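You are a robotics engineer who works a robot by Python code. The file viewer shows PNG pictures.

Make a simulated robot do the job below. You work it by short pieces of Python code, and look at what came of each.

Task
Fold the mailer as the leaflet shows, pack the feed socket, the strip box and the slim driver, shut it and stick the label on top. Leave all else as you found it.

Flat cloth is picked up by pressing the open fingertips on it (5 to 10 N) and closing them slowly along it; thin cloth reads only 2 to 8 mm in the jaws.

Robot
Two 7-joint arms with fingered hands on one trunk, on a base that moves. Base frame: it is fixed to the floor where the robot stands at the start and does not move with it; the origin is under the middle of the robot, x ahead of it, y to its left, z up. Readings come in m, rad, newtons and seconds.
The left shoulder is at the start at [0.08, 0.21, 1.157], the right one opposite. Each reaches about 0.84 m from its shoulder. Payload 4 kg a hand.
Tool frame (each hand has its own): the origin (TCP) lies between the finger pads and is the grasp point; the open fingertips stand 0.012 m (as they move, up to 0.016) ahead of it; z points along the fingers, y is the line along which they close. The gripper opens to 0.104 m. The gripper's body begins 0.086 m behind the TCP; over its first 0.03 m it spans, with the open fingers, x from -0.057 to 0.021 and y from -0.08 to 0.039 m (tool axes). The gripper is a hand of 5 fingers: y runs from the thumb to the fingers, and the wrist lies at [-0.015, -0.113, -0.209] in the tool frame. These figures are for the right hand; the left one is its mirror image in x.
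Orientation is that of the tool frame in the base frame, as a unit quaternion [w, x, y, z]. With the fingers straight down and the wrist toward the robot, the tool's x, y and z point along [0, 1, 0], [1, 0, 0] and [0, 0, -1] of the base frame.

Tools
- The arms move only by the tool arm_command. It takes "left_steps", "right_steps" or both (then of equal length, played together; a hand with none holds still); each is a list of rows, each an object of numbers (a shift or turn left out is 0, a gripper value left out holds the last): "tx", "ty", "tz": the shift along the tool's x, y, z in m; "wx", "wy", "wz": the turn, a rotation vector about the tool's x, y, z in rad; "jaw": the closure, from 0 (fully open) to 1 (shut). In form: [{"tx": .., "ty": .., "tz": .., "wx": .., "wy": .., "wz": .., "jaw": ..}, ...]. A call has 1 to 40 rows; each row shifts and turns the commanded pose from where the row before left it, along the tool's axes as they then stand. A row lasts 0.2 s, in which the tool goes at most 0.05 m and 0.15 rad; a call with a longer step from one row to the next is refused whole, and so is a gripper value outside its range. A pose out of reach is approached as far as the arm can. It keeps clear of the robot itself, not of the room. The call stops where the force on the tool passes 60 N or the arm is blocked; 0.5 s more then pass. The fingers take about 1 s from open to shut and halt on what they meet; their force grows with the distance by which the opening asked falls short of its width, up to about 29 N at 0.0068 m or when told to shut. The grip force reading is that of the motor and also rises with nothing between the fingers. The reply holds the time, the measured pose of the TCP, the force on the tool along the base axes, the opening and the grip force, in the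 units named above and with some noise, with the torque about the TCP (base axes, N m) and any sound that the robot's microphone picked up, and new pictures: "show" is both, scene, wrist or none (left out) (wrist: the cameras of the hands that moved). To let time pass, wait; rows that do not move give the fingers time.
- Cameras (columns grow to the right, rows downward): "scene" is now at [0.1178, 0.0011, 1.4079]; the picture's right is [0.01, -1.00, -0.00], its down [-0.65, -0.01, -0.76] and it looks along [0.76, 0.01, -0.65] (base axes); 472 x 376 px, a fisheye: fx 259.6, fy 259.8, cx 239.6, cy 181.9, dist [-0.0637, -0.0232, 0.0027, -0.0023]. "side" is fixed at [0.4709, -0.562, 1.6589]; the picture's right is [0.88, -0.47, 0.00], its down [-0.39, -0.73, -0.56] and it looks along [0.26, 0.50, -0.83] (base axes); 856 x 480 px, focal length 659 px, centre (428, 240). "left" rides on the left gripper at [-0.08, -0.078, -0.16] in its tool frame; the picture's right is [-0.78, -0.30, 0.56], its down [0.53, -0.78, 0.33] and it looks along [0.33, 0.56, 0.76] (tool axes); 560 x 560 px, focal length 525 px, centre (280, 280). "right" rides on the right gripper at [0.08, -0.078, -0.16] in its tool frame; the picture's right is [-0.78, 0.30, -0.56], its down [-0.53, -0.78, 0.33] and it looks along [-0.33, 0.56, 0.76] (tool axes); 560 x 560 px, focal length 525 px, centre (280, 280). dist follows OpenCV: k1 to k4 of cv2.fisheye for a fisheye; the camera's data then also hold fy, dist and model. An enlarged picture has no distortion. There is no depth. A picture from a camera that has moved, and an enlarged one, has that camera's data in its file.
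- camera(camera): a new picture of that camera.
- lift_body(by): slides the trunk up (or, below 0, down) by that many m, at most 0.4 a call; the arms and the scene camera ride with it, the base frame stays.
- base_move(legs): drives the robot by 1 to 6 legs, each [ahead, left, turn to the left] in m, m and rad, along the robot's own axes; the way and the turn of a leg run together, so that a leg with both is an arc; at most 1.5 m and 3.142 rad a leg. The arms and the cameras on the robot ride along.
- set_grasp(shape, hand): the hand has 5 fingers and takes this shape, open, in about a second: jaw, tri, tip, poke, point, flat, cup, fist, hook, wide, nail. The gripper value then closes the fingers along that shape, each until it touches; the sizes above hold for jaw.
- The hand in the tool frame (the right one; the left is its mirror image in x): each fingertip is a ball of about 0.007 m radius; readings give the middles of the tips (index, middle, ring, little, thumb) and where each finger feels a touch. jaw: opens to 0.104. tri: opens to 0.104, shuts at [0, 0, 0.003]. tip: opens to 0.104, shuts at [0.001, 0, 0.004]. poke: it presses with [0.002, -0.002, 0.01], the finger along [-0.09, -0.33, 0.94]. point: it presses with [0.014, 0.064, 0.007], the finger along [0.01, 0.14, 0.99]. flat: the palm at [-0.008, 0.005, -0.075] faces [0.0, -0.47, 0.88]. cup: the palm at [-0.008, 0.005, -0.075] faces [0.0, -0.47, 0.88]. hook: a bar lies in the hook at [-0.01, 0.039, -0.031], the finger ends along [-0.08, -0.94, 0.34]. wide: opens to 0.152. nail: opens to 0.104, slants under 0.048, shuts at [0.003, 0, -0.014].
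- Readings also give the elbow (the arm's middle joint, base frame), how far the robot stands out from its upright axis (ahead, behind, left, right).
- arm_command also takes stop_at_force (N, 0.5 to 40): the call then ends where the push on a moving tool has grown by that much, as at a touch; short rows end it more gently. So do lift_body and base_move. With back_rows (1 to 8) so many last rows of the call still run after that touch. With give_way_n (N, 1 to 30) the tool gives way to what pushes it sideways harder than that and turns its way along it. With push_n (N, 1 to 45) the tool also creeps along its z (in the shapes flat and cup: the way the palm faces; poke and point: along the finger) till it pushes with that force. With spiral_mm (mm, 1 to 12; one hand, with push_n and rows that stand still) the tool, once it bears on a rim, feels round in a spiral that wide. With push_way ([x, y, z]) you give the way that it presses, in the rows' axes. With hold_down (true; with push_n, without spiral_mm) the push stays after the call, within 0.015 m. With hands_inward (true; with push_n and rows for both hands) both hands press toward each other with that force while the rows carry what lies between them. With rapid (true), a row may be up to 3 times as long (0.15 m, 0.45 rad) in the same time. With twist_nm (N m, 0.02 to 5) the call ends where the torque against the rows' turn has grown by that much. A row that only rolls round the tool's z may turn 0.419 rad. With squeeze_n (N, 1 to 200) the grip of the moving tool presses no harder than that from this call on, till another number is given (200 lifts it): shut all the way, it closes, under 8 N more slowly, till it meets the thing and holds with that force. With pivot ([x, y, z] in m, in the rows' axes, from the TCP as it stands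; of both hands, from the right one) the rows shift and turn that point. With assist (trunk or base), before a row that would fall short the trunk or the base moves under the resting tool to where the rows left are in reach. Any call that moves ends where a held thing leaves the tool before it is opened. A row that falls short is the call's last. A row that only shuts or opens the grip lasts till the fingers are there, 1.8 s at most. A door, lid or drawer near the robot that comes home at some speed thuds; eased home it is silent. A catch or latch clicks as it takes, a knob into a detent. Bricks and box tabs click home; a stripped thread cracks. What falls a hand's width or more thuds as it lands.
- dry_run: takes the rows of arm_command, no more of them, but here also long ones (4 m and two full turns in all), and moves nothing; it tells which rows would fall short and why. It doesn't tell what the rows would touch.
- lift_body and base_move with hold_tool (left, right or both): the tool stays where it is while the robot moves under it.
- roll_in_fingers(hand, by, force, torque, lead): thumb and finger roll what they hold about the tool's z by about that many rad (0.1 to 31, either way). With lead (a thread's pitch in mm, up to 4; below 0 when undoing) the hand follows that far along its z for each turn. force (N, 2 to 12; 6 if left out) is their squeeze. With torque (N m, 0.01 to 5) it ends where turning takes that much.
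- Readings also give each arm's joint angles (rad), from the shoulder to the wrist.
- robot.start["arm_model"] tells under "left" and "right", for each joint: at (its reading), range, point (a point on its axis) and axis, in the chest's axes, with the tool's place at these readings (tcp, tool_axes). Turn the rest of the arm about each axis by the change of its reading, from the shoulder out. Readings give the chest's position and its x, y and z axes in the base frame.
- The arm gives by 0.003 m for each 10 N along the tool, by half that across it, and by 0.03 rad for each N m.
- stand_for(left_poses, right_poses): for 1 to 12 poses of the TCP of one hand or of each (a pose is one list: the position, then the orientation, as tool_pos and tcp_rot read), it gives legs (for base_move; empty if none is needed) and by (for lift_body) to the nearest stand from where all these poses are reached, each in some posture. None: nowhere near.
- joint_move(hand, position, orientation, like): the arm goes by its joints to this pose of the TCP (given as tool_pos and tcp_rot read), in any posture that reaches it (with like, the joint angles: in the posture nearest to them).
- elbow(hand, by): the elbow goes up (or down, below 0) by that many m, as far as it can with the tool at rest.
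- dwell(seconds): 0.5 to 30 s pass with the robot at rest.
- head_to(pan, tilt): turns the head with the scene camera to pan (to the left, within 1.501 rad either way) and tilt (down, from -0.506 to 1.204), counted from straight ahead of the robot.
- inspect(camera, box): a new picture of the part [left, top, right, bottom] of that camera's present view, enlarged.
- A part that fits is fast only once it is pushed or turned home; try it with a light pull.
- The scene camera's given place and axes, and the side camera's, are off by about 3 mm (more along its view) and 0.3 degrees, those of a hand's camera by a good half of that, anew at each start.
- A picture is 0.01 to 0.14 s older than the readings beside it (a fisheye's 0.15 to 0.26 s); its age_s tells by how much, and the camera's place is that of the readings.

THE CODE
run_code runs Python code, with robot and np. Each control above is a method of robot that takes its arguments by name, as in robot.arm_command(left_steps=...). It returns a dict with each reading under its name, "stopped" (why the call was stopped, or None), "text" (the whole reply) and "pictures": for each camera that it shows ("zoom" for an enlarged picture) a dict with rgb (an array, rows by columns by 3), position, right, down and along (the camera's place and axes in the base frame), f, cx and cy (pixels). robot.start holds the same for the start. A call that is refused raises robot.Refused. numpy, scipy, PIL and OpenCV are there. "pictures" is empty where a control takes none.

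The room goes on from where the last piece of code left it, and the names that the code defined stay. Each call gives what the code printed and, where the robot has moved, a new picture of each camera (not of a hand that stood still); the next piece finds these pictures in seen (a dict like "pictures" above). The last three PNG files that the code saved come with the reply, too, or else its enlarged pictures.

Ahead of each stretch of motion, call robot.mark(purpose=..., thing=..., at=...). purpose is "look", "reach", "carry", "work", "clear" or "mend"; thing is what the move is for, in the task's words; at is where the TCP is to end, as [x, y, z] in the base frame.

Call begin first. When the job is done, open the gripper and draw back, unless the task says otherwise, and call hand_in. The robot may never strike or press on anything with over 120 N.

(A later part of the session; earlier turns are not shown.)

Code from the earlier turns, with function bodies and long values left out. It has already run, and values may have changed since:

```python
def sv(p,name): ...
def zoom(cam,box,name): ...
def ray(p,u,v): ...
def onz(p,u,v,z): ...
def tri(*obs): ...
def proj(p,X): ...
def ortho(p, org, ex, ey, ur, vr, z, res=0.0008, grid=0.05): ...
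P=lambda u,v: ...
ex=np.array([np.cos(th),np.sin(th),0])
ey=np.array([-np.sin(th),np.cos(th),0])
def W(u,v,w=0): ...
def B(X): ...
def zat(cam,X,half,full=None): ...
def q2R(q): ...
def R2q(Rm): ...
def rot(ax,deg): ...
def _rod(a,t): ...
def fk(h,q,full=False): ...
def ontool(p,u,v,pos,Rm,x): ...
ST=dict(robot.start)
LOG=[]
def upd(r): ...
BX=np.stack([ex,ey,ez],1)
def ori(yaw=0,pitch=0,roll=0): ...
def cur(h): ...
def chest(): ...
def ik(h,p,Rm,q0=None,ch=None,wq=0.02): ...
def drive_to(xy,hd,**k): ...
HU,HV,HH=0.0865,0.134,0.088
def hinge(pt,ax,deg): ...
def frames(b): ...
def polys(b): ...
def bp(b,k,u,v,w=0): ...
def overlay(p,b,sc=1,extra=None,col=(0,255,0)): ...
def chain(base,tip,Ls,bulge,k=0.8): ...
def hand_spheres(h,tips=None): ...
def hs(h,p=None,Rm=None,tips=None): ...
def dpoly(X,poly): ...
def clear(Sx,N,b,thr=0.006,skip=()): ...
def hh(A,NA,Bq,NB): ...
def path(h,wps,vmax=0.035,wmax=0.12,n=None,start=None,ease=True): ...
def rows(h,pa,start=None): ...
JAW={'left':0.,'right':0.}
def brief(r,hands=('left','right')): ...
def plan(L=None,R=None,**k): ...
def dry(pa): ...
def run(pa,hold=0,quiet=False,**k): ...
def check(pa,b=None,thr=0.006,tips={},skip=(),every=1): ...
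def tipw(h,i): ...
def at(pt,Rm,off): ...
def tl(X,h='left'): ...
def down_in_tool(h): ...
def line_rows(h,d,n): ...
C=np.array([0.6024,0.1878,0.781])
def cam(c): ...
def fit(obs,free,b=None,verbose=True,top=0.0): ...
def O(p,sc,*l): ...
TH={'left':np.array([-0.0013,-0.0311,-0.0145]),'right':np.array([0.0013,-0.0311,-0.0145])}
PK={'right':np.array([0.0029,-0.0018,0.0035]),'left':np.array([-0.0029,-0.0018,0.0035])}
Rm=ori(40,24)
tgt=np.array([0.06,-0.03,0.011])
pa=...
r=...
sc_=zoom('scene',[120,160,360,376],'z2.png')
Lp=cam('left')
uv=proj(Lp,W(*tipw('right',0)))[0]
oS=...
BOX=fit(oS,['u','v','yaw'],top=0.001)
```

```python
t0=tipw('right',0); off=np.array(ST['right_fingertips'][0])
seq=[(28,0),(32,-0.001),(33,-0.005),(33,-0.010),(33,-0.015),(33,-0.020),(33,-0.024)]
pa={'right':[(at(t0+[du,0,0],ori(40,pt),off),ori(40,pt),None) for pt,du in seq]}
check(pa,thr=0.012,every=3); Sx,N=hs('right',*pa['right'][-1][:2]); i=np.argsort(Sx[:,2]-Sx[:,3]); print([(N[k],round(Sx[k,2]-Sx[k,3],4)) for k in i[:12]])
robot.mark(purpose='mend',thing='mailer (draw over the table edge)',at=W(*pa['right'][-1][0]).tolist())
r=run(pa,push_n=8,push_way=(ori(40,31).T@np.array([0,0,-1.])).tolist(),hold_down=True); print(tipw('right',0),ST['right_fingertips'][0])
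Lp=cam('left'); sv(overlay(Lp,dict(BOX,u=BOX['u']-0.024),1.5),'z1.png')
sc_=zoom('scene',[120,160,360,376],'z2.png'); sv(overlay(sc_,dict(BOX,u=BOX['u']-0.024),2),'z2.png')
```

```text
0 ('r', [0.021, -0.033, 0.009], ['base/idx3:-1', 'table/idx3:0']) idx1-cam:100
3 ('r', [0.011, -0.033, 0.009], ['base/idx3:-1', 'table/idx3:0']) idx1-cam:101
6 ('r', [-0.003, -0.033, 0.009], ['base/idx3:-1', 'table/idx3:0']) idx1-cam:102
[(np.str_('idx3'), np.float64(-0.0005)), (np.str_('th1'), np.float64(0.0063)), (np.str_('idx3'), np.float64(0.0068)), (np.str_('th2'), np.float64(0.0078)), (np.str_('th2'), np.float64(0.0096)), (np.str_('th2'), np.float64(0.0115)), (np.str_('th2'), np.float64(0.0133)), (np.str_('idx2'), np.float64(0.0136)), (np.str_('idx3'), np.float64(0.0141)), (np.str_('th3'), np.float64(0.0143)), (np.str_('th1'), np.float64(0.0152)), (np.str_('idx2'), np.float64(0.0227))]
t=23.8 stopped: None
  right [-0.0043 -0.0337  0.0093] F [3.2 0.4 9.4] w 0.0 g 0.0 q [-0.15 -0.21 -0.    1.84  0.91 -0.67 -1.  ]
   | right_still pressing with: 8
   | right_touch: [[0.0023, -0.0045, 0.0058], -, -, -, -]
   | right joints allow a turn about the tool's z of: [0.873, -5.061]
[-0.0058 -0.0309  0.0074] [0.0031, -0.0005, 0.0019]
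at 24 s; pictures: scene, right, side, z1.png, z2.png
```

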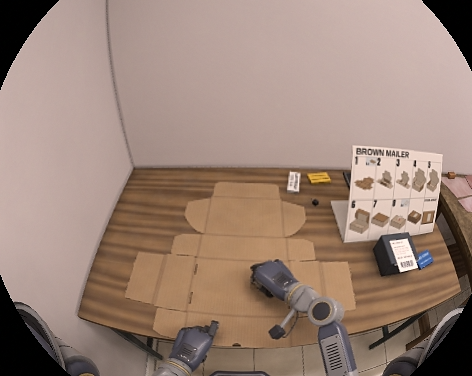

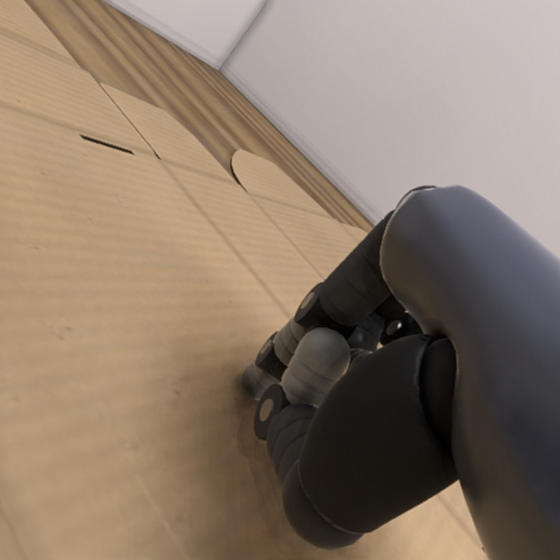

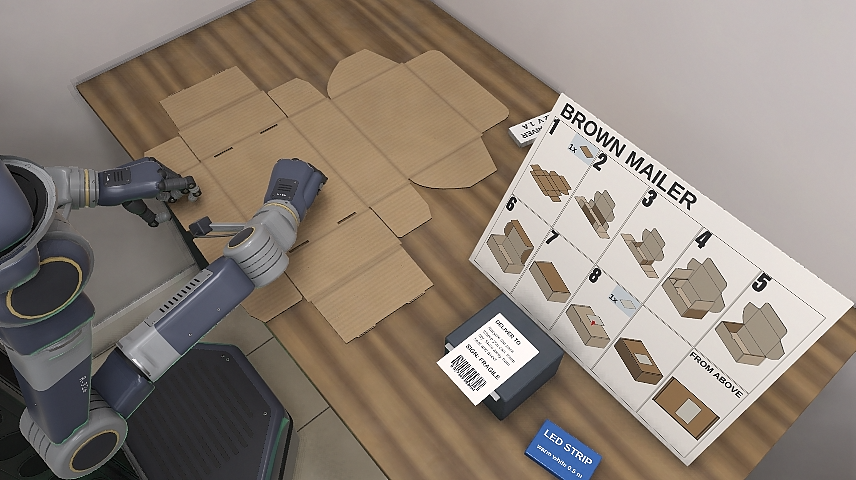

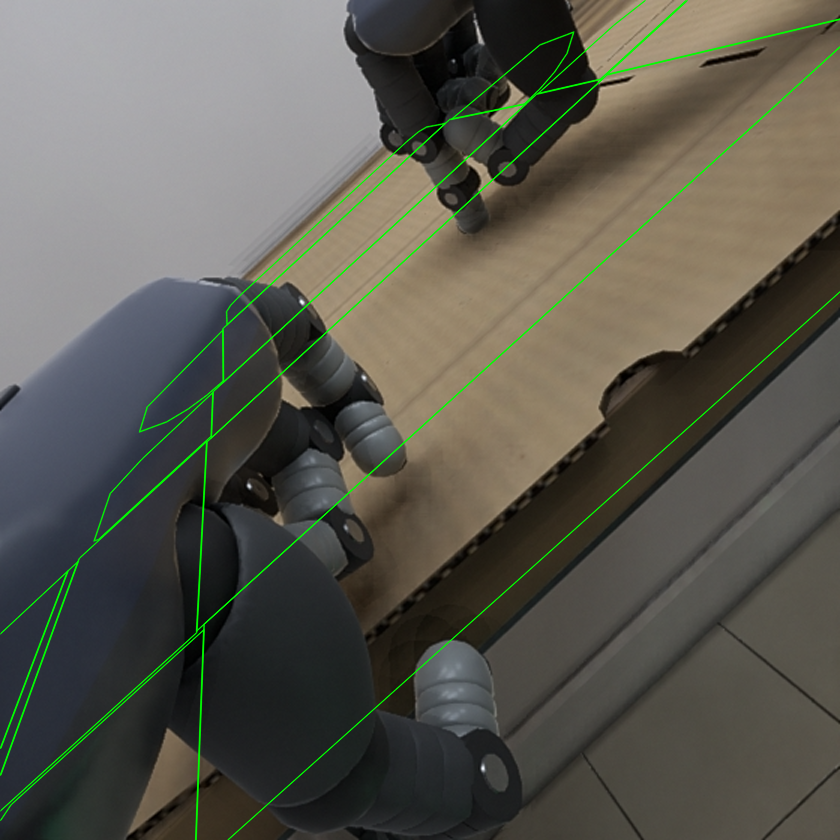

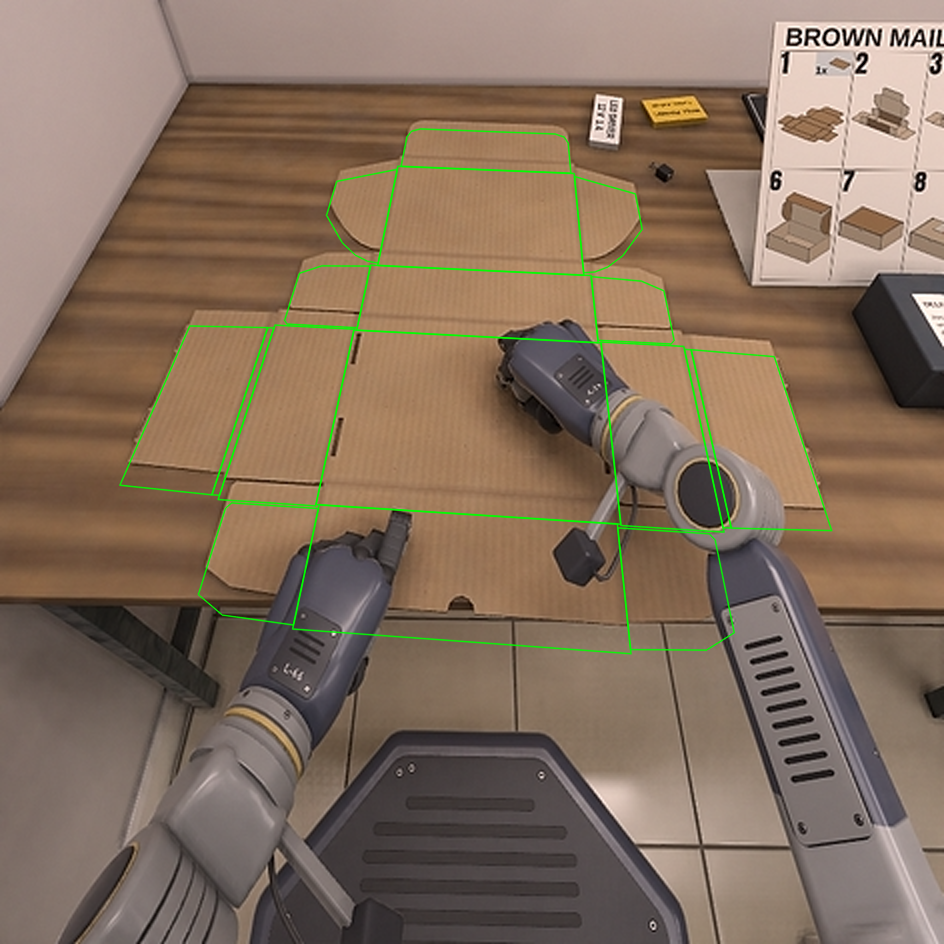

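```python
oS=O(sc_,2,(130,464,'r2L',(-.081,.315)),(194,310,'r2L',(.081,.315)),(823,509,'r2R',(-.081,-.315)),(769,342,'r2R',(.081,-.315)),(625,622,'front',(-.1745,-.131)),(447,610,'front',(-.1745,.01)),(341,171,'dustL',(.309,.2015)),(635,184,'dustR',(.309,-.2015)),(360,316,'base',(0.088,0.131)),(206,566,'eFL',(-.157,.213)))
BOX=fit(oS,['u','v','yaw'],top=0.001)
a=zoom('left',[360,170,520,330],'z1.png')
b=zoom('side',[150,150,270,290],'z2.png')
sv(ortho(b,C,ex,ey,(-0.23,-0.15),(-0.08,0.1),0.781,0.0002,0.01),'z3.png')
```

```text
{'u': -0.0209, 'v': -0.0003, 'yaw': -2.8751} res mm [-1.8 -2.1  2.5  0.2  0.8 -0.8  0.4 -0.7  1.5  2.4  0.2  0.8 -1.5  0.1 -1.4 -0.  -0.3 -3.  -0.8  0.5]
at 24 s; pictures: z1.png, z2.png, z3.png
```

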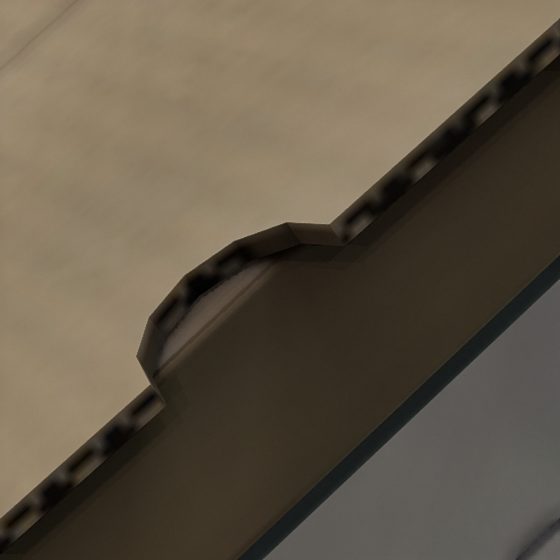

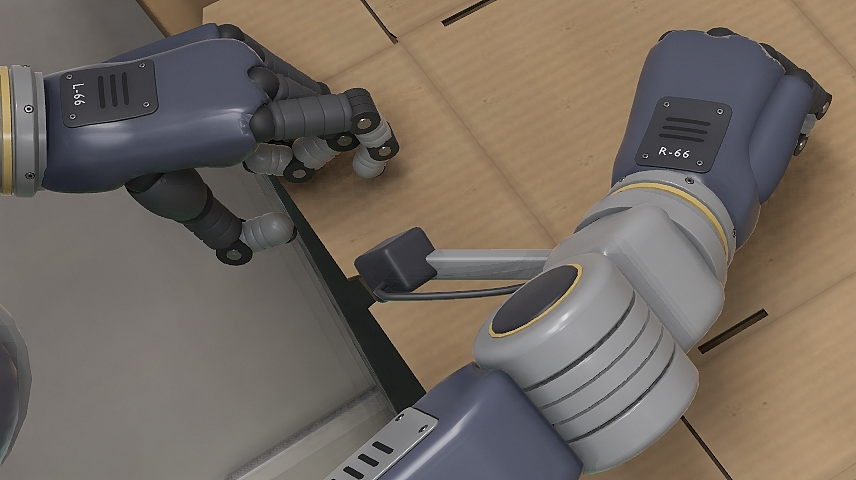

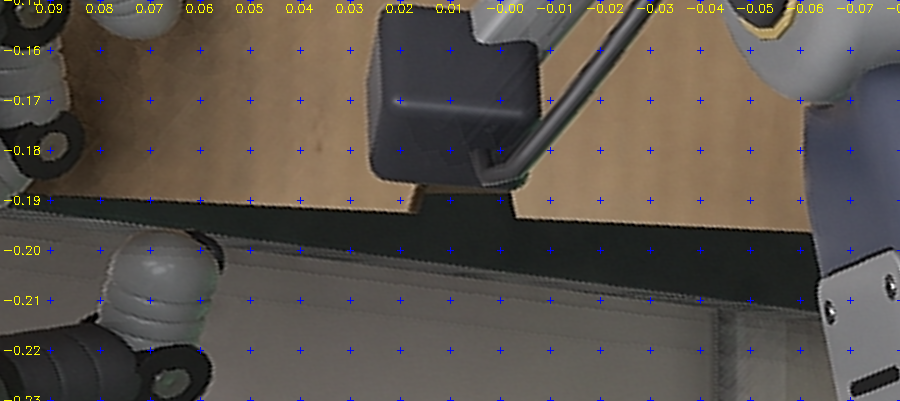

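```python
TABU=-0.188
BOX.update(u=-0.0195,yaw=-2.85)
RmL=ori(-20,28); RmR=ori(35,6)
pa=plan(L=[(at((-0.201,0.02,-0.012),ori(-21,29),TH['left']),ori(-21,29)),(at((-0.1975,-0.04,-0.011),RmL,TH['left']),RmL)],
        R=[(at((0.005,-0.035,0.018),ori(39,26),PK['right']),ori(39,26)),(at((0.032,-0.043,0.017),ori(36,10),PK['right']),ori(36,10)),(at((0.036,-0.045,0.010),RmR,PK['right']),RmR)],vmax=0.03,wmax=0.11)
check(pa,thr=0.008); dry(pa)
def front_ball(ang,rho,v,b=None,off=0.0088):
    b=b or BOX; return bp(dict(b,front=ang),'front',-HU-rho,v,-off)
seq=[((-0.1972,-0.04,0.0),-20,28,5),((-0.1965,-0.04,0.009),-20,27,11),((-0.188,-0.04,0.015),-20,26,16)]
seq+=[(front_ball(t,rho,v),yw,pt,t) for t,rho,v,yw,pt in [(28,0.071,-0.035,-20,24),(45,0.069,-0.01,-20,20),(62,0.069,0.025,-20,15),(80,0.072,0.05,-20,10),(95,0.074,0.06,-20,8),(110,0.074,0.06,-20,8)]]
for X,yw,pt,t in seq:
    Rm=ori(yw,pt); Hl=hs('left',at(X,Rm,TH['left']),Rm); Hr=hs('right',*pa['right'][-1][:2]); bb=dict(BOX,front=t)
    print(t,np.round(X,3),clear(*Hl,bb,0.01),clear(*Hr,bb,0.01,skip=('base','table')),hh(*Hl,*Hr))
```

```text
0 ('l', [-0.17, 0.055, -0.01], ['front/th3:7', 'table/th3:5']) ('r', [-0.0, -0.035, 0.016], ['base/idx3:7']) palm-cam:94
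1 ('l', [-0.169, 0.032, -0.01], ['front/th3:6', 'table/th3:4']) ('r', [0.009, -0.038, 0.022], []) palm-cam:80
2 ('l', [-0.169, 0.008, -0.01], ['front/th3:5', 'table/th3:4']) ('r', [0.019, -0.04, 0.022], []) idx1-cam:73
3 ('l', [-0.167, -0.015, -0.01], ['front/th3:3', 'table/th3:3']) ('r', [0.029, -0.043, 0.021], []) idx1-cam:78
4 ('l', [-0.166, -0.039, -0.009], ['front/th3:2', 'table/th3:1']) ('r', [0.036, -0.045, 0.019], []) palm-cam:88
5 ('l', [-0.165, -0.05, -0.009], ['front/th3:2', 'table/th3:0']) ('r', [0.039, -0.047, 0.014], ['base/idx3:5', 'table/idx3:6']) palm-cam:91
dry: every row is in reach
left fingertips at the last pose, as now bent (base frame): [[0.472, 0.099, 0.797], [0.429, 0.115, 0.811], [0.424, 0.131, 0.816], [0.422, 0.144, 0.822], [0.419, 0.106, 0.77]]
right fingertips at the last pose, as now bent (base frame): [[0.647, 0.153, 0.787], [0.651, 0.14, 0.835], [0.66, 0.127, 0.843], [0.668, 0.117, 0.85], [0.64, 0.15, 0.829]]
5 [-0.197 -0.04   0.   ] ['front/th3:-1', 'table/th3:0'] [] palm-cam:83
11 [-0.196 -0.04   0.009] ['front/th3:-1', 'table/th3:6'] [] palm-cam:75
16 [-0.188 -0.04   0.015] ['front/th3:-2', 'table/th3:10'] [] palm-cam:64
28 [-0.174 -0.028  0.026] ['front/th3:-1'] [] palm-cam:46
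45 [-0.161 -0.003  0.043] ['front/th3:-1'] [] palm-cam:29
62 [-0.145  0.031  0.057] ['front/th3:-1'] [] palm-cam:24
80 [-0.125  0.055  0.069] ['front/th3:-1'] [] palm-cam:34
95 [-0.105  0.064  0.074] ['front/th3:-1'] [] palm-cam:44
110 [-0.086  0.063  0.073] ['front/th3:-0'] [] palm-cam:50
at 24 s; pictures: scene, side
```

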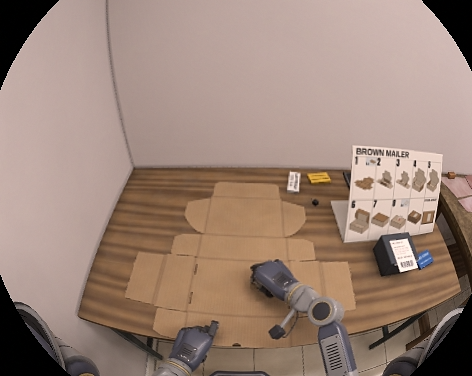

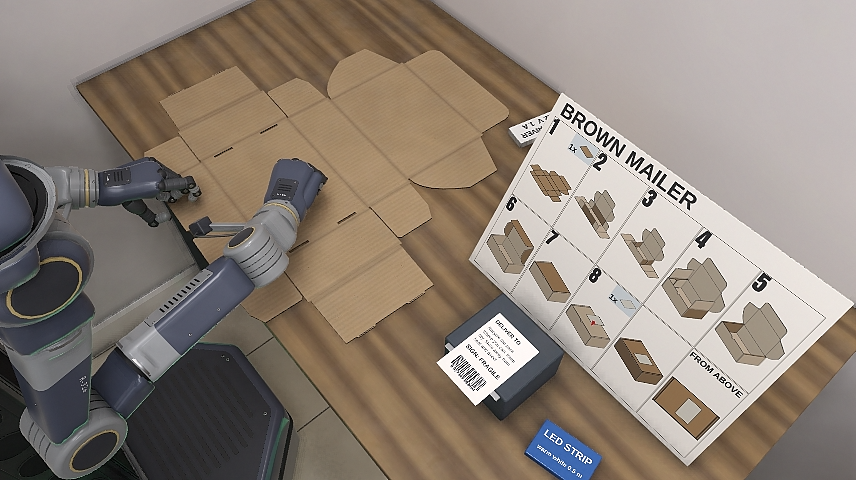

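```python
BIAS={'left':np.zeros(3),'right':np.zeros(3)}
def run(pa,hold=0,quiet=False,**k):
    a={}
    for h,v in pa.items():
        p,Rm=cur(h); a[h+'_steps']=rows(h,v,(p+BIAS[h],Rm))+[{}]*hold
    r=upd(robot.arm_command(**a,**k))
    for h,v in pa.items():
        BIAS[h]=np.zeros(3)
        if v[-1][2] is not None: JAW[h]=v[-1][2]
    if not quiet: brief(r,list(pa))
    return r
def pin(h,N=14,n=3):
    r=upd(robot.arm_command(**{h+'_steps':[{}]*n},push_n=N,push_way=down_in_tool(h),hold_down=True)); brief(r,[h]); BIAS[h]=np.array([0,0,-0.00035*N]); return r
TH={'left':np.array([-0.001,-0.030,-0.0145]),'right':np.array([0.001,-0.030,-0.0145])}
BIAS['right']=np.array([0,0,-0.003])
pa=plan(L=[(at((-0.201,0.02,-0.012),ori(-21,29),TH['left']),ori(-21,29)),(at((-0.1975,-0.04,-0.011),RmL,TH['left']),RmL)],
        R=[(at((0.005,-0.035,0.018),ori(39,26),PK['right']),ori(39,26)),(at((0.032,-0.043,0.017),ori(36,10),PK['right']),ori(36,10)),(at((0.036,-0.045,0.010),RmR,PK['right']),RmR)],vmax=0.03,wmax=0.11)
robot.mark(purpose='reach',thing='mailer front wall',at=W(*pa['left'][-1][0]).tolist())
r=run(pa); pin('right'); print(tipw('left',4),tipw('right',0))
wps=[(at(X,ori(yw,pt),TH['left']),ori(yw,pt)) for X,yw,pt,t in seq[:4]]
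pa=plan(L=wps,vmax=0.008)
robot.mark(purpose='work',thing='mailer front wall',at=W(*pa['left'][-1][0]).tolist())
r=run(pa,hold=2); print(tipw('left',4))
Lp=cam('left'); sv(overlay(Lp,dict(BOX,front=28),1.5),'z1.png')
```

```text
t=26.8 stopped: None
  left [-0.1657 -0.0499 -0.0108] F [ 0.5  0.7 -0.6] w 0.0452 g 0.0 q [ 0.14 -0.82 -0.77  1.92 -1.47 -0.3   1.  ]
  right [ 0.0385 -0.0456  0.0123] F [-0.2 -0.2  2. ] w 0.0 g 0.1 q [-0.18  0.22 -0.09  1.74  0.26 -1.26 -0.33]
   | right_touch: [[0.005, 0.0042, 0.0109], -, -, -, -]
   | left joints allow a turn about the tool's z of: [0.0, 0.0]
   | right joints allow a turn about the tool's z of: [3.491, -3.142]
t=27.9 stopped: None
  right [ 0.0395 -0.0453  0.012 ] F [ 0.9 -0.6 11.9] w 0.0 g 0.0 q [-0.18  0.21 -0.09  1.74  0.26 -1.24 -0.34]
   | left_mean force: [0.07, -0.33, -0.25]
   | right_mean force: [0.84, -1.0, 10.01]
   | right_still pressing with: 14
   | right_touch: [[0.005, 0.0033, 0.0096], -, -, -, -]
   | right joints allow a turn about the tool's z of: [3.491, -3.142]
[-0.1972 -0.0394 -0.0112] [ 0.0378 -0.0436  0.0102]
t=30.1 stopped: None
  left [-0.1437 -0.0385  0.0244] F [-2.1 -0.8 -1.7] w 0.0461 g 0.0 q [ 0.08 -0.68 -0.82  2.07 -0.94 -0.57  0.53]
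   | left_mean force: [-1.94, -1.37, -2.52]
   | left_touch: [-, -, -, -, [-0.0004, -0.0271, -0.0193]]
   | right_mean force: [-0.11, -1.18, 14.48]
   | right_still pressing with: 14
   | right_touch: [[0.0049, 0.0047, 0.0109], -, -, -, -]
   | left joints allow a turn about the tool's z of: [2.269, -0.175]
[-0.1761 -0.0276  0.0246]
at 30 s; pictures: scene, right, left, side, z1.png
```

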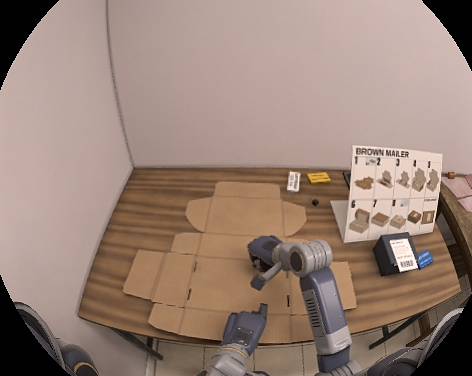

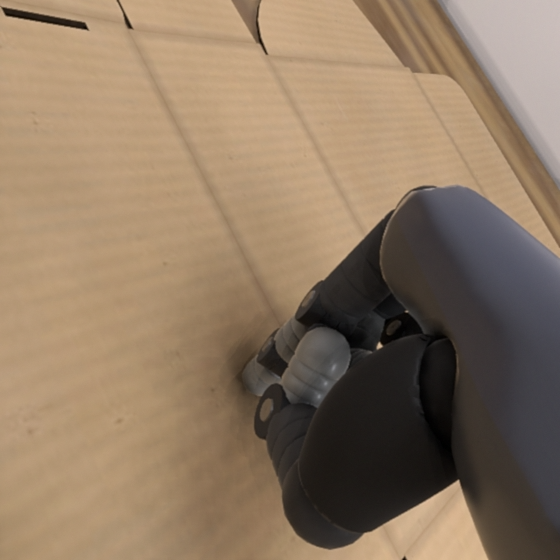

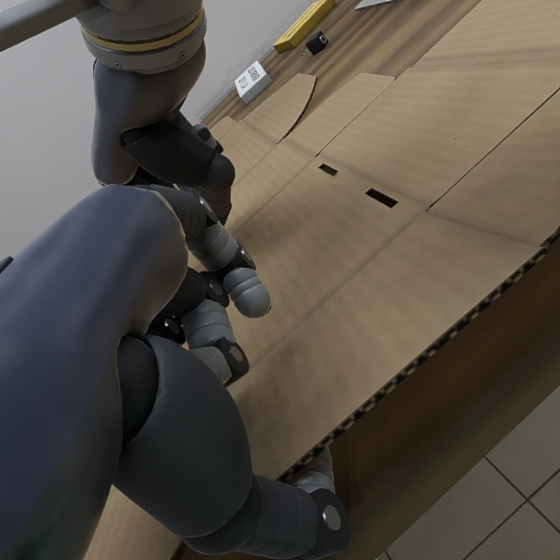

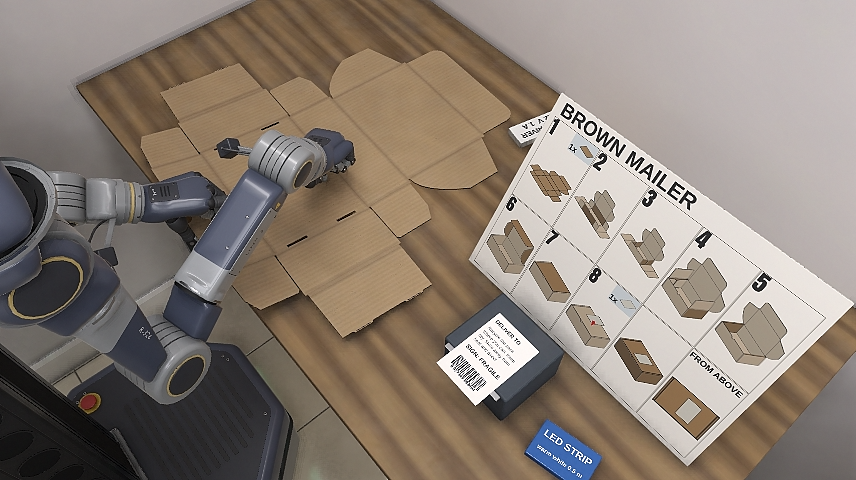

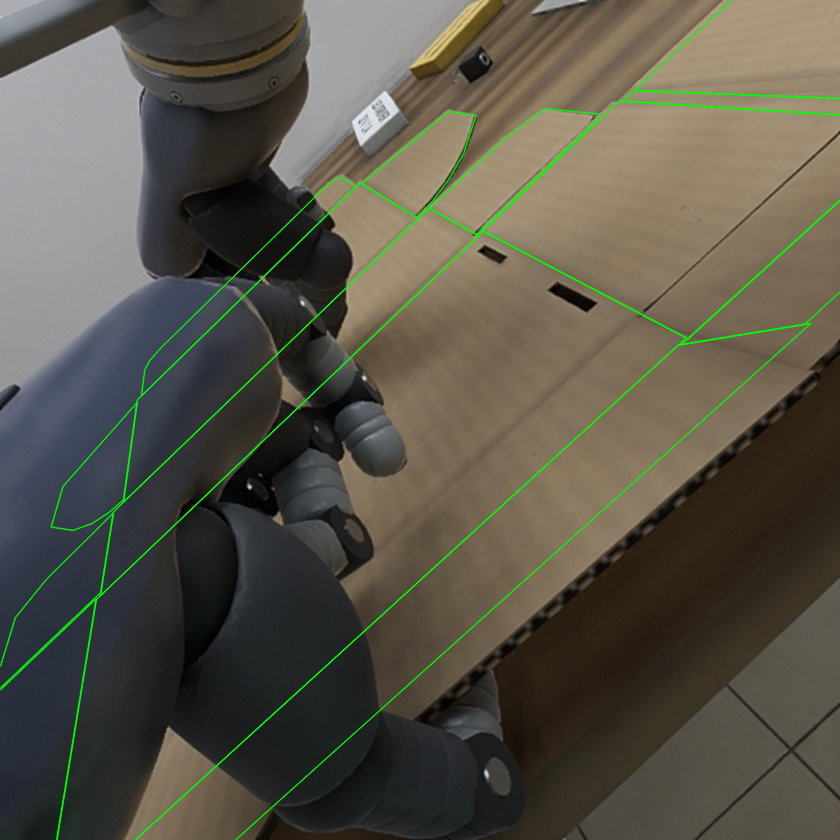

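```python
_frames0=frames
def frames(b):
    T=_frames0(b)
    if b.get('tilt',0) or b.get('roll',0):
        T0=T['base']; M=T0@hinge([b.get('piv',HU),0,0],[0,1,0],b.get('tilt',0))@hinge([0,0,0],[1,0,0],b.get('roll',0))@np.linalg.inv(T0)
        T={k:M@v for k,v in T.items()}
    return T
sc_=zoom('scene',[120,160,360,376],'z2.png'); sv(overlay(sc_,None,2),'z2.png')
oL=O(Lp,1.5,(643,315,'base',(-0.088,-0.131)),(815,370,'front',(-.1745,-.131)),(475,235,'base',(0.088,-0.131)),(597,297,'base',(-0.064,-0.1295)),(548,290,'base',(-0.029,-0.1245)),(474,114,'dustR',(.248,-.2015)),(448,111,'dustR',(.309,-.2015)))
bb=fit(oL,['u','tilt','front','back'],top=0.001)
print(LOG[-1])
```

```text
{'u': -0.0109, 'tilt': 3.5115, 'front': 9.3834, 'back': 2.9803} res mm [ 0.2 -1.1  2.5 -1.9 -2.4 -1.9  2.1  0.2  0.8 -1.1 -1.6  1.5 -2.1  1.4]
clock: 30.1
left_tool_pos: [0.4708, 0.1185, 0.8054]
left_tcp_rot: [0.157, 0.734, 0.646, 0.14]
left_wrist_force: [-1.9, -1.3, -1.7]
left_mean force: [-1.94, -1.37, -2.52]
left_wrist_torque: [0.02, -0.11, 0.06]
left_gripper_width: 0.0461
left_gripper_force: 0.0
left_shape: nail
left_fingertips: [[0.0, 0.03, -0.0138], [0.0089, -0.0039, -0.0472], [0.025, -0.0073, -0.0552], [0.0378, -0.008, -0.062], [-0.0009, -0.0311, -0.0142]]
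left_touch: [-, -, -, -, [-0.0004, -0.0271, -0.0193]]
left_joint angles: [0.077, -0.677, -0.82, 2.073, -0.937, -0.567, 0.529]
left_elbow: [0.0039, 0.2664, 0.931]
right_tool_pos: [0.6502, 0.1532, 0.7949]
right_tcp_rot: [0.021, 0.36, 0.931, 0.051]
right_wrist_force: [-0.1, -1.4, 14.7]
right_mean force: [-0.11, -1.18, 14.48]
right_still pressing with: 14
right_wrist_torque: [0.08, -0.02, -0.02]
right_gripper_width: 0.0
right_gripper_force: 0.1
right_shape: poke
right_fingertips: [[0.0017, 0.0014, 0.0038], [-0.0088, -0.0043, -0.0464], [-0.0256, -0.0067, -0.0549], [-0.0375, -0.0081, -0.0619], [0.0064, -0.0028, -0.0414]]
right_touch: [[0.0049, 0.0047, 0.0109], -, -, -, -]
right_joint angles: [-0.18, 0.213, -0.086, 1.745, 0.264, -1.243, -0.335]
right_elbow: [0.3318, -0.0872, 0.8591]
left joints allow a turn about the tool's z of: [2.269, -0.175]
trunk travel left (down, up): [-0.532, 0.308]
robot x, y, heading: [0.1657, 0.0902, 0.219]
stands out: [0.533, 0.27, 0.283, 0.286]
chest position: [0.1675, 0.0866, 1.1558]
chest axes: [[0.9758, 0.2185, 0.0007], [-0.2185, 0.9758, 0.0004], [-0.0006, -0.0005, 1.0]]
head pan, tilt: [0.014, 0.7]
at 30 s; pictures: z2.png
```

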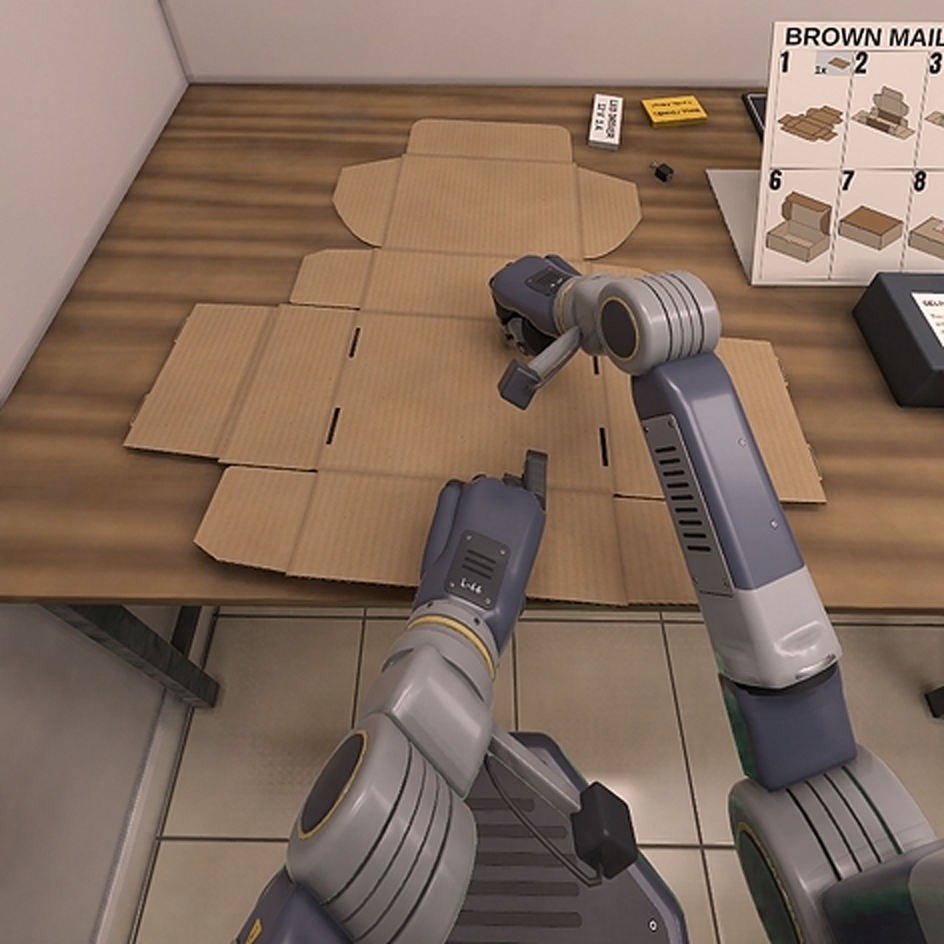

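```python
oS=O(sc_,2,(123,447,'r2L',(-.081,.315)),(195,304,'r2L',(.081,.315)),(826,503,'r2R',(-.081,-.315)),(771,342,'r2R',(.081,-.315)),(626,603,'front',(-.1745,-.131)),(286,574,'front',(-.1745,.131)),(343,168,'dustL',(.309,.2015)),(637,184,'dustR',(.309,-.2015)),(360,309,'base',(0.088,0.131)),(194,543,'eFL',(-.157,.213)),(318,470,'base',(-.088,.131)),(614,494,'base',(-.088,-.131)))
bb=fit(oS+oL,['u','v','yaw','tilt','front','back','roll','w'],top=0.001)
BOX.update(u=bb['u'],v=bb['v'],yaw=bb['yaw'])
for yw,pt,uu in [(35,6,0),(50,0,0),(50,0,0.01),(55,-5,0)]:
    Rm=ori(yw,pt); X=bp(BOX,'base',uu,-0.035,0.009); Hr=hs('right',at(X,Rm,PK['right']),Rm)
    print(yw,pt,uu,ik('right',at(X,Rm,PK['right']),Rm)[0].round(2))
    for t in (60,90,110,125):
        Rl=ori(-20,8); Hl=hs('left',at(front_ball(t,0.073,0.07),Rl,TH['left']),Rl)
        print('   ',t,clear(*Hr,dict(BOX,front=t),0.02,skip=('base','table')),hh(*Hl,*Hr))
```

```text
{'u': -0.0188, 'v': 0.0018, 'yaw': -3.6387, 'tilt': 4.7011, 'front': 9.3113, 'back': 4.3023, 'roll': -0.1221, 'w': 0.0016} res mm [-0.3 -0.2  2.1  0.2  0.6 -1.  -2.3 -1.1  1.   0.8 -0.9 -0.6 -1.7  1.  -2.5 -0.4 -1.1  0.4 -1.4 -1.8 -1.1  0.2 -1.7 -0.5  0.1 -0.2  2.9 -0.5 -0.6 -1.1  1.9
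  1.   0.7 -0.3  2.  -1.3  1.6 -2.2]
35 6 0 [-0.22  0.05 -0.13  1.92  0.2  -1.24 -0.26]
    60 [] palm-cam:57
    90 [] idx1-palm:40
    110 ['front/th1:11'] cam-cam:26
    125 ['front/th1:-8'] cam-cam:15
50 0 0 [-0.18  0.19 -0.12  1.81  0.36 -1.45 -0.52]
    60 [] idx1-palm:54
    90 [] idx1-palm:34
    110 [] idx1-palm:27
    125 ['front/th1:0'] idx1-palm:28
50 0 0.01 [-0.17  0.22 -0.11  1.78  0.37 -1.45 -0.53]
    60 [] idx1-palm:62
    90 [] idx1-palm:39
    110 [] idx1-palm:28
    125 ['front/th1:10'] idx1-palm:26
55 -5 0 [-0.18  0.28 -0.14  1.75  0.36 -1.56 -0.56]
    60 [] idx1-palm:51
    90 [] idx1-palm:30
    110 [] idx1-palm:22
    125 ['front/th1:6'] idx1-palm:22
at 30 s; pictures: none, as the robot has not moved
```

```python
Rm=ori(50,0); X=bp(BOX,'base',0.0,-0.035,0.011)
pa=plan(R=[(at((0.03,-0.042,0.034),ori(39,4),PK['right']),ori(39,4)),(at(X+[0.006,0,0.024],ori(48,1),PK['right']),ori(48,1)),(at(X,Rm,PK['right']),Rm)],vmax=0.018,wmax=0.1)
robot.mark(purpose='mend',thing='mailer base (hold down)',at=W(*pa['right'][-1][0]).tolist())
r=run(pa); r=pin('right',22,4); brief(r,['left'])
Lp=cam('left'); sv(overlay(Lp,dict(BOX,front=27),1.5),'z1.png')
sc_=zoom('scene',[120,160,360,376],'z2.png'); sv(overlay(sc_,dict(BOX,front=27),2),'z2.png')
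```

```text
t=31.9 stopped: None
  right [-0.0171 -0.033   0.016 ] F [ 3.5  0.8 11.3] w 0.0 g 0.1 q [-0.17  0.2  -0.12  1.82  0.37 -1.48 -0.51]
   | left_touch: [-, -, -, -, [-0.001, -0.0282, -0.0186]]
   | right_touch: [[0.005, 0.0026, 0.0111], -, -, -, -]
   | right joints allow a turn about the tool's z of: [1.92, -3.142]
t=32.9 stopped: None
  right [-0.0166 -0.032   0.0118] F [ 2.3  2.5 18.2] w 0.0 g 0.0 q [-0.17  0.19 -0.12  1.81  0.37 -1.45 -0.52]
   | left_mean force: [0.96, 0.06, -4.91]
   | left_touch: [-, -, -, -, [0.0006, -0.0261, -0.0191]]
   | right_mean force: [1.78, 1.82, 14.43]
   | right_still pressing with: 22
   | right_touch: [[0.0055, 0.0017, 0.0109], -, -, -, -]
   | right joints allow a turn about the tool's z of: [1.92, -3.142]
t=32.9 stopped: None
  left [-0.1423 -0.0392  0.022 ] F [ 0.6  0.1 -6.6] w 0.0449 g 0.1 q [ 0.08 -0.68 -0.82  2.07 -0.94 -0.56  0.53]
   | left_mean force: [0.96, 0.06, -4.91]
   | left_touch: [-, -, -, -, [0.0006, -0.0261, -0.0191]]
   | right_mean force: [1.78, 1.82, 14.43]
   | right_still pressing with: 22
   | right_touch: [[0.0055, 0.0017, 0.0109], -, -, -, -]
   | right joints allow a turn about the tool's z of: [1.92, -3.142]
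at 33 s; pictures: scene, right, side, z1.png, z2.png
```

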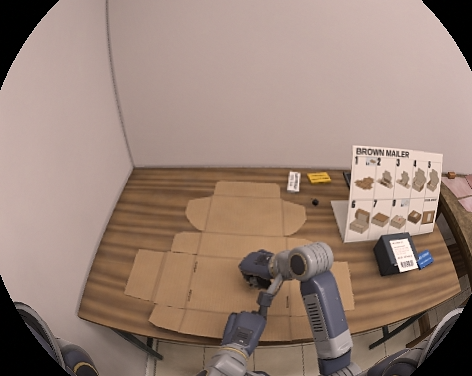

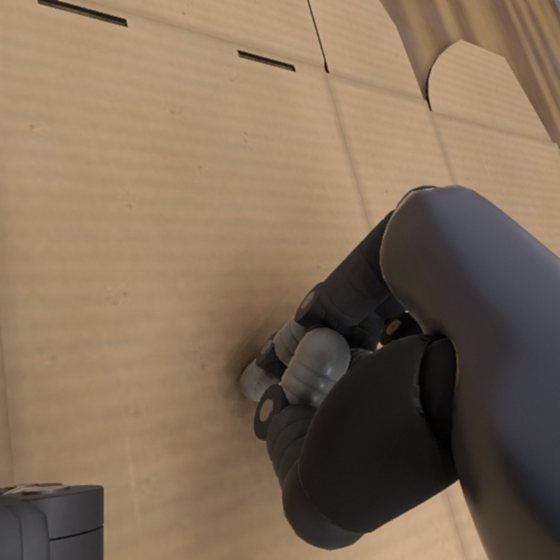

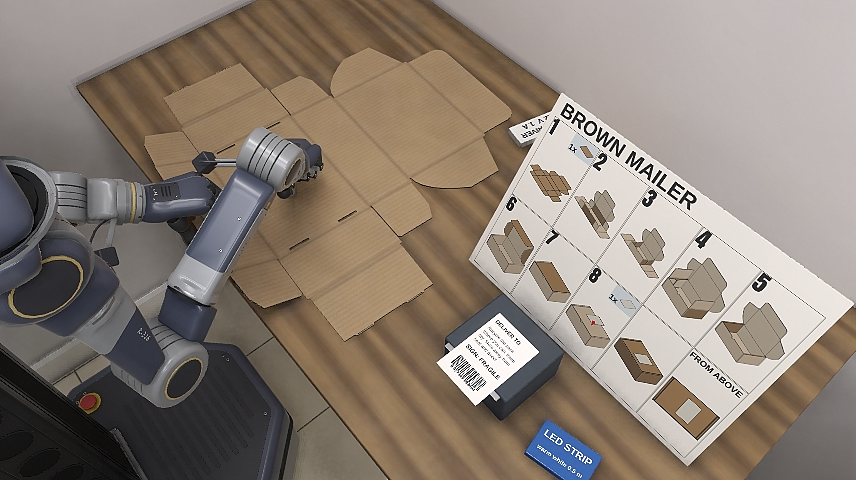

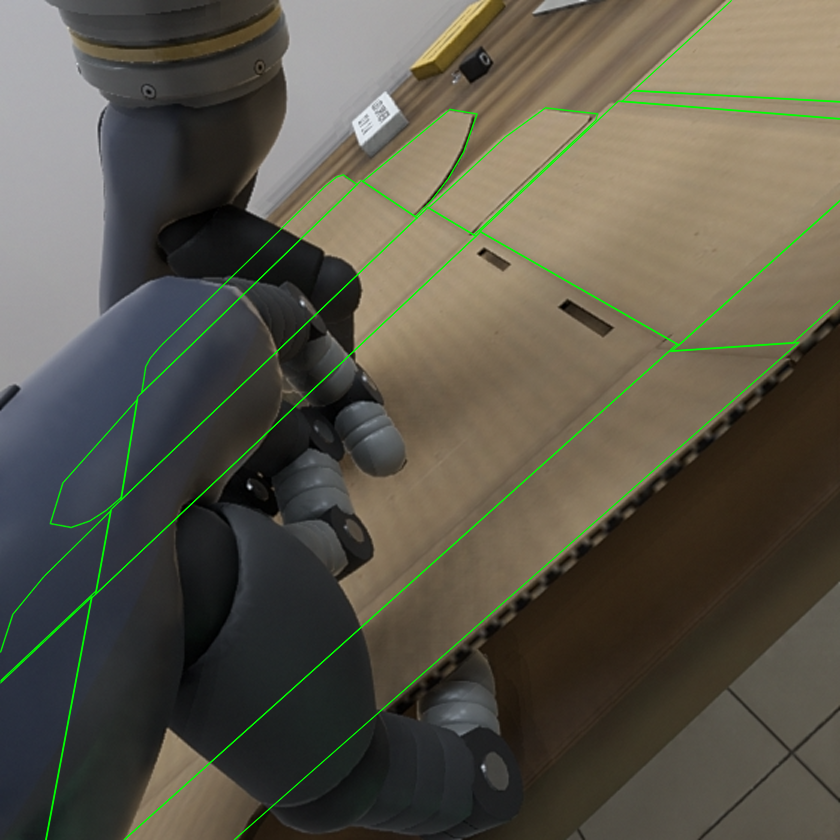

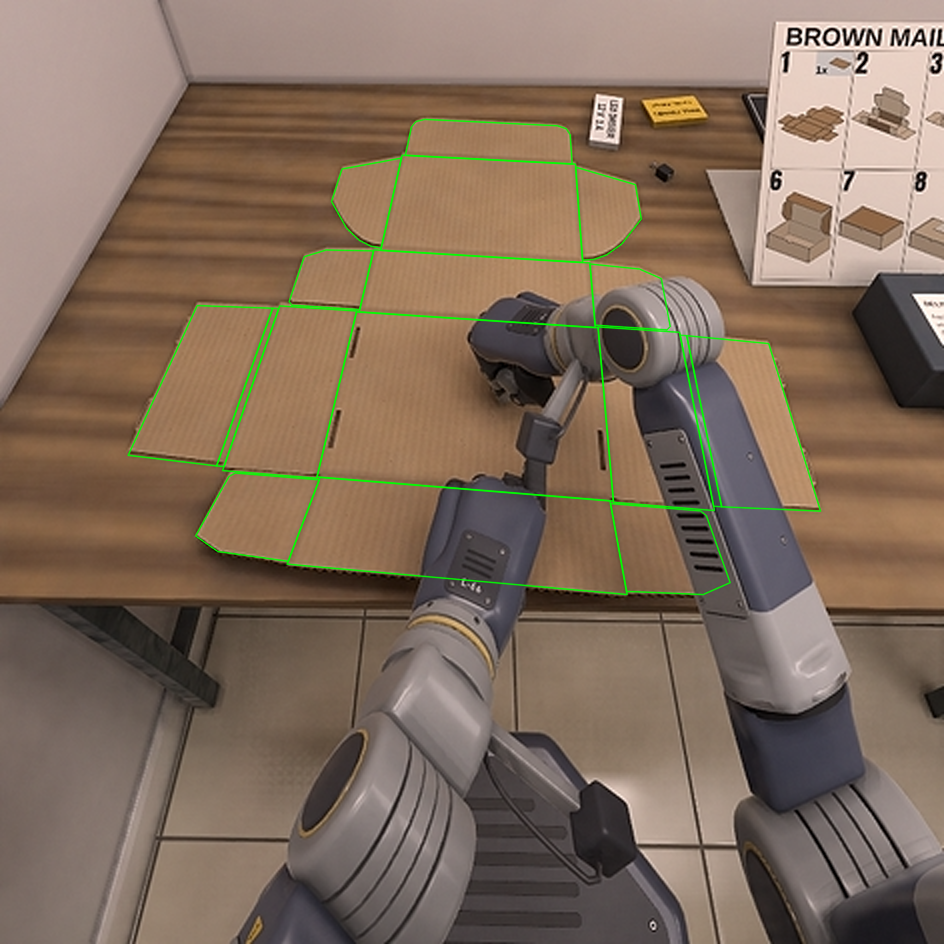

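```python
seq=[(front_ball(t,rho,v),yw,pt,t) for t,rho,v,yw,pt in [(35,0.071,-0.02,-20,22),(48,0.071,0.012,-20,19),(62,0.075,0.04,-20,15),(76,0.077,0.055,-20,11),(90,0.077,0.06,-20,8)]]
wps=[(at(X,ori(yw,pt),TH['left']),ori(yw,pt)) for X,yw,pt,t in seq]
pa=plan(L=wps,vmax=0.014)
check(pa,thr=-1); dry(pa)
robot.mark(purpose='work',thing='mailer front wall',at=W(*pa['left'][-1][0]).tolist())
r=pin('right',26,2)
r=run(pa,hold=2); print(tipw('left',4), BX.T@np.array(r['left_mean force']))
Lp=cam('left'); sv(overlay(Lp,dict(BOX,front=90),1.5),'z1.png')
sc_=zoom('scene',[120,160,360,376],'z2.png'); sv(overlay(sc_,dict(BOX,front=90),2),'z2.png')
```

```text
0 ('l', [-0.141, -0.033, 0.025], []) palm-cam:37
1 ('l', [-0.138, -0.022, 0.03], []) palm-cam:32
2 ('l', [-0.135, -0.01, 0.035], []) palm-cam:30
3 ('l', [-0.131, 0.002, 0.039], []) palm-cam:30
4 ('l', [-0.126, 0.014, 0.044], []) palm-cam:33
5 ('l', [-0.122, 0.025, 0.049], []) palm-cam:38
6 ('l', [-0.116, 0.036, 0.054], []) idx1-palm:43
7 ('l', [-0.109, 0.046, 0.059], []) idx1-palm:42
8 ('l', [-0.099, 0.053, 0.064], []) idx1-palm:38
9 ('l', [-0.087, 0.057, 0.066], []) idx1-palm:31
10 ('l', [-0.08, 0.058, 0.067], []) idx1-palm:27
dry: every row is in reach
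left fingertips at the last pose, as now bent (base frame): [[0.539, 0.223, 0.868], [0.503, 0.238, 0.896], [0.501, 0.254, 0.904], [0.5, 0.266, 0.91], [0.48, 0.231, 0.861]]
t=33.8 stopped: None
  right [-0.0157 -0.0298  0.0121] F [ 2.3  1.7 26.8] w 0.0 g 0.3 q [-0.17  0.19 -0.12  1.81  0.37 -1.44 -0.52]
   | left_mean force: [0.95, -0.24, -5.25]
   | left_touch: [-, -, -, -, [-0.0004, -0.0262, -0.0181]]
   | right_mean force: [1.99, 2.23, 24.29]
   | right_still pressing with: 26
   | right_touch: [[0.0043, 0.0008, 0.0098], -, -, -, -]
   | right joints allow a turn about the tool's z of: [1.92, -3.142]
t=36.7 stopped: None
  left [-0.0809  0.0573  0.0686] F [-3.1 -1.3 -0.9] w 0.0466 g 0.1 q [ 0.04 -0.16 -0.5   2.28 -0.12 -1.36  0.05]
   | left_mean force: [-3.02, -2.24, -0.48]
   | left_touch: [-, -, -, -, [0.001, -0.0249, -0.0152]]
   | right_mean force: [0.0, -1.74, 27.63]
   | right_still pressing with: 26
   | right_touch: [[0.0051, 0.0025, 0.0096], -, -, -, -]
   | left joints allow a turn about the tool's z of: [4.363, -1.047]
[-0.1127  0.0675  0.0785] [-3.4407 -1.5165 -0.48  ]
at 37 s; pictures: scene, left, side, z1.png, z2.png
```

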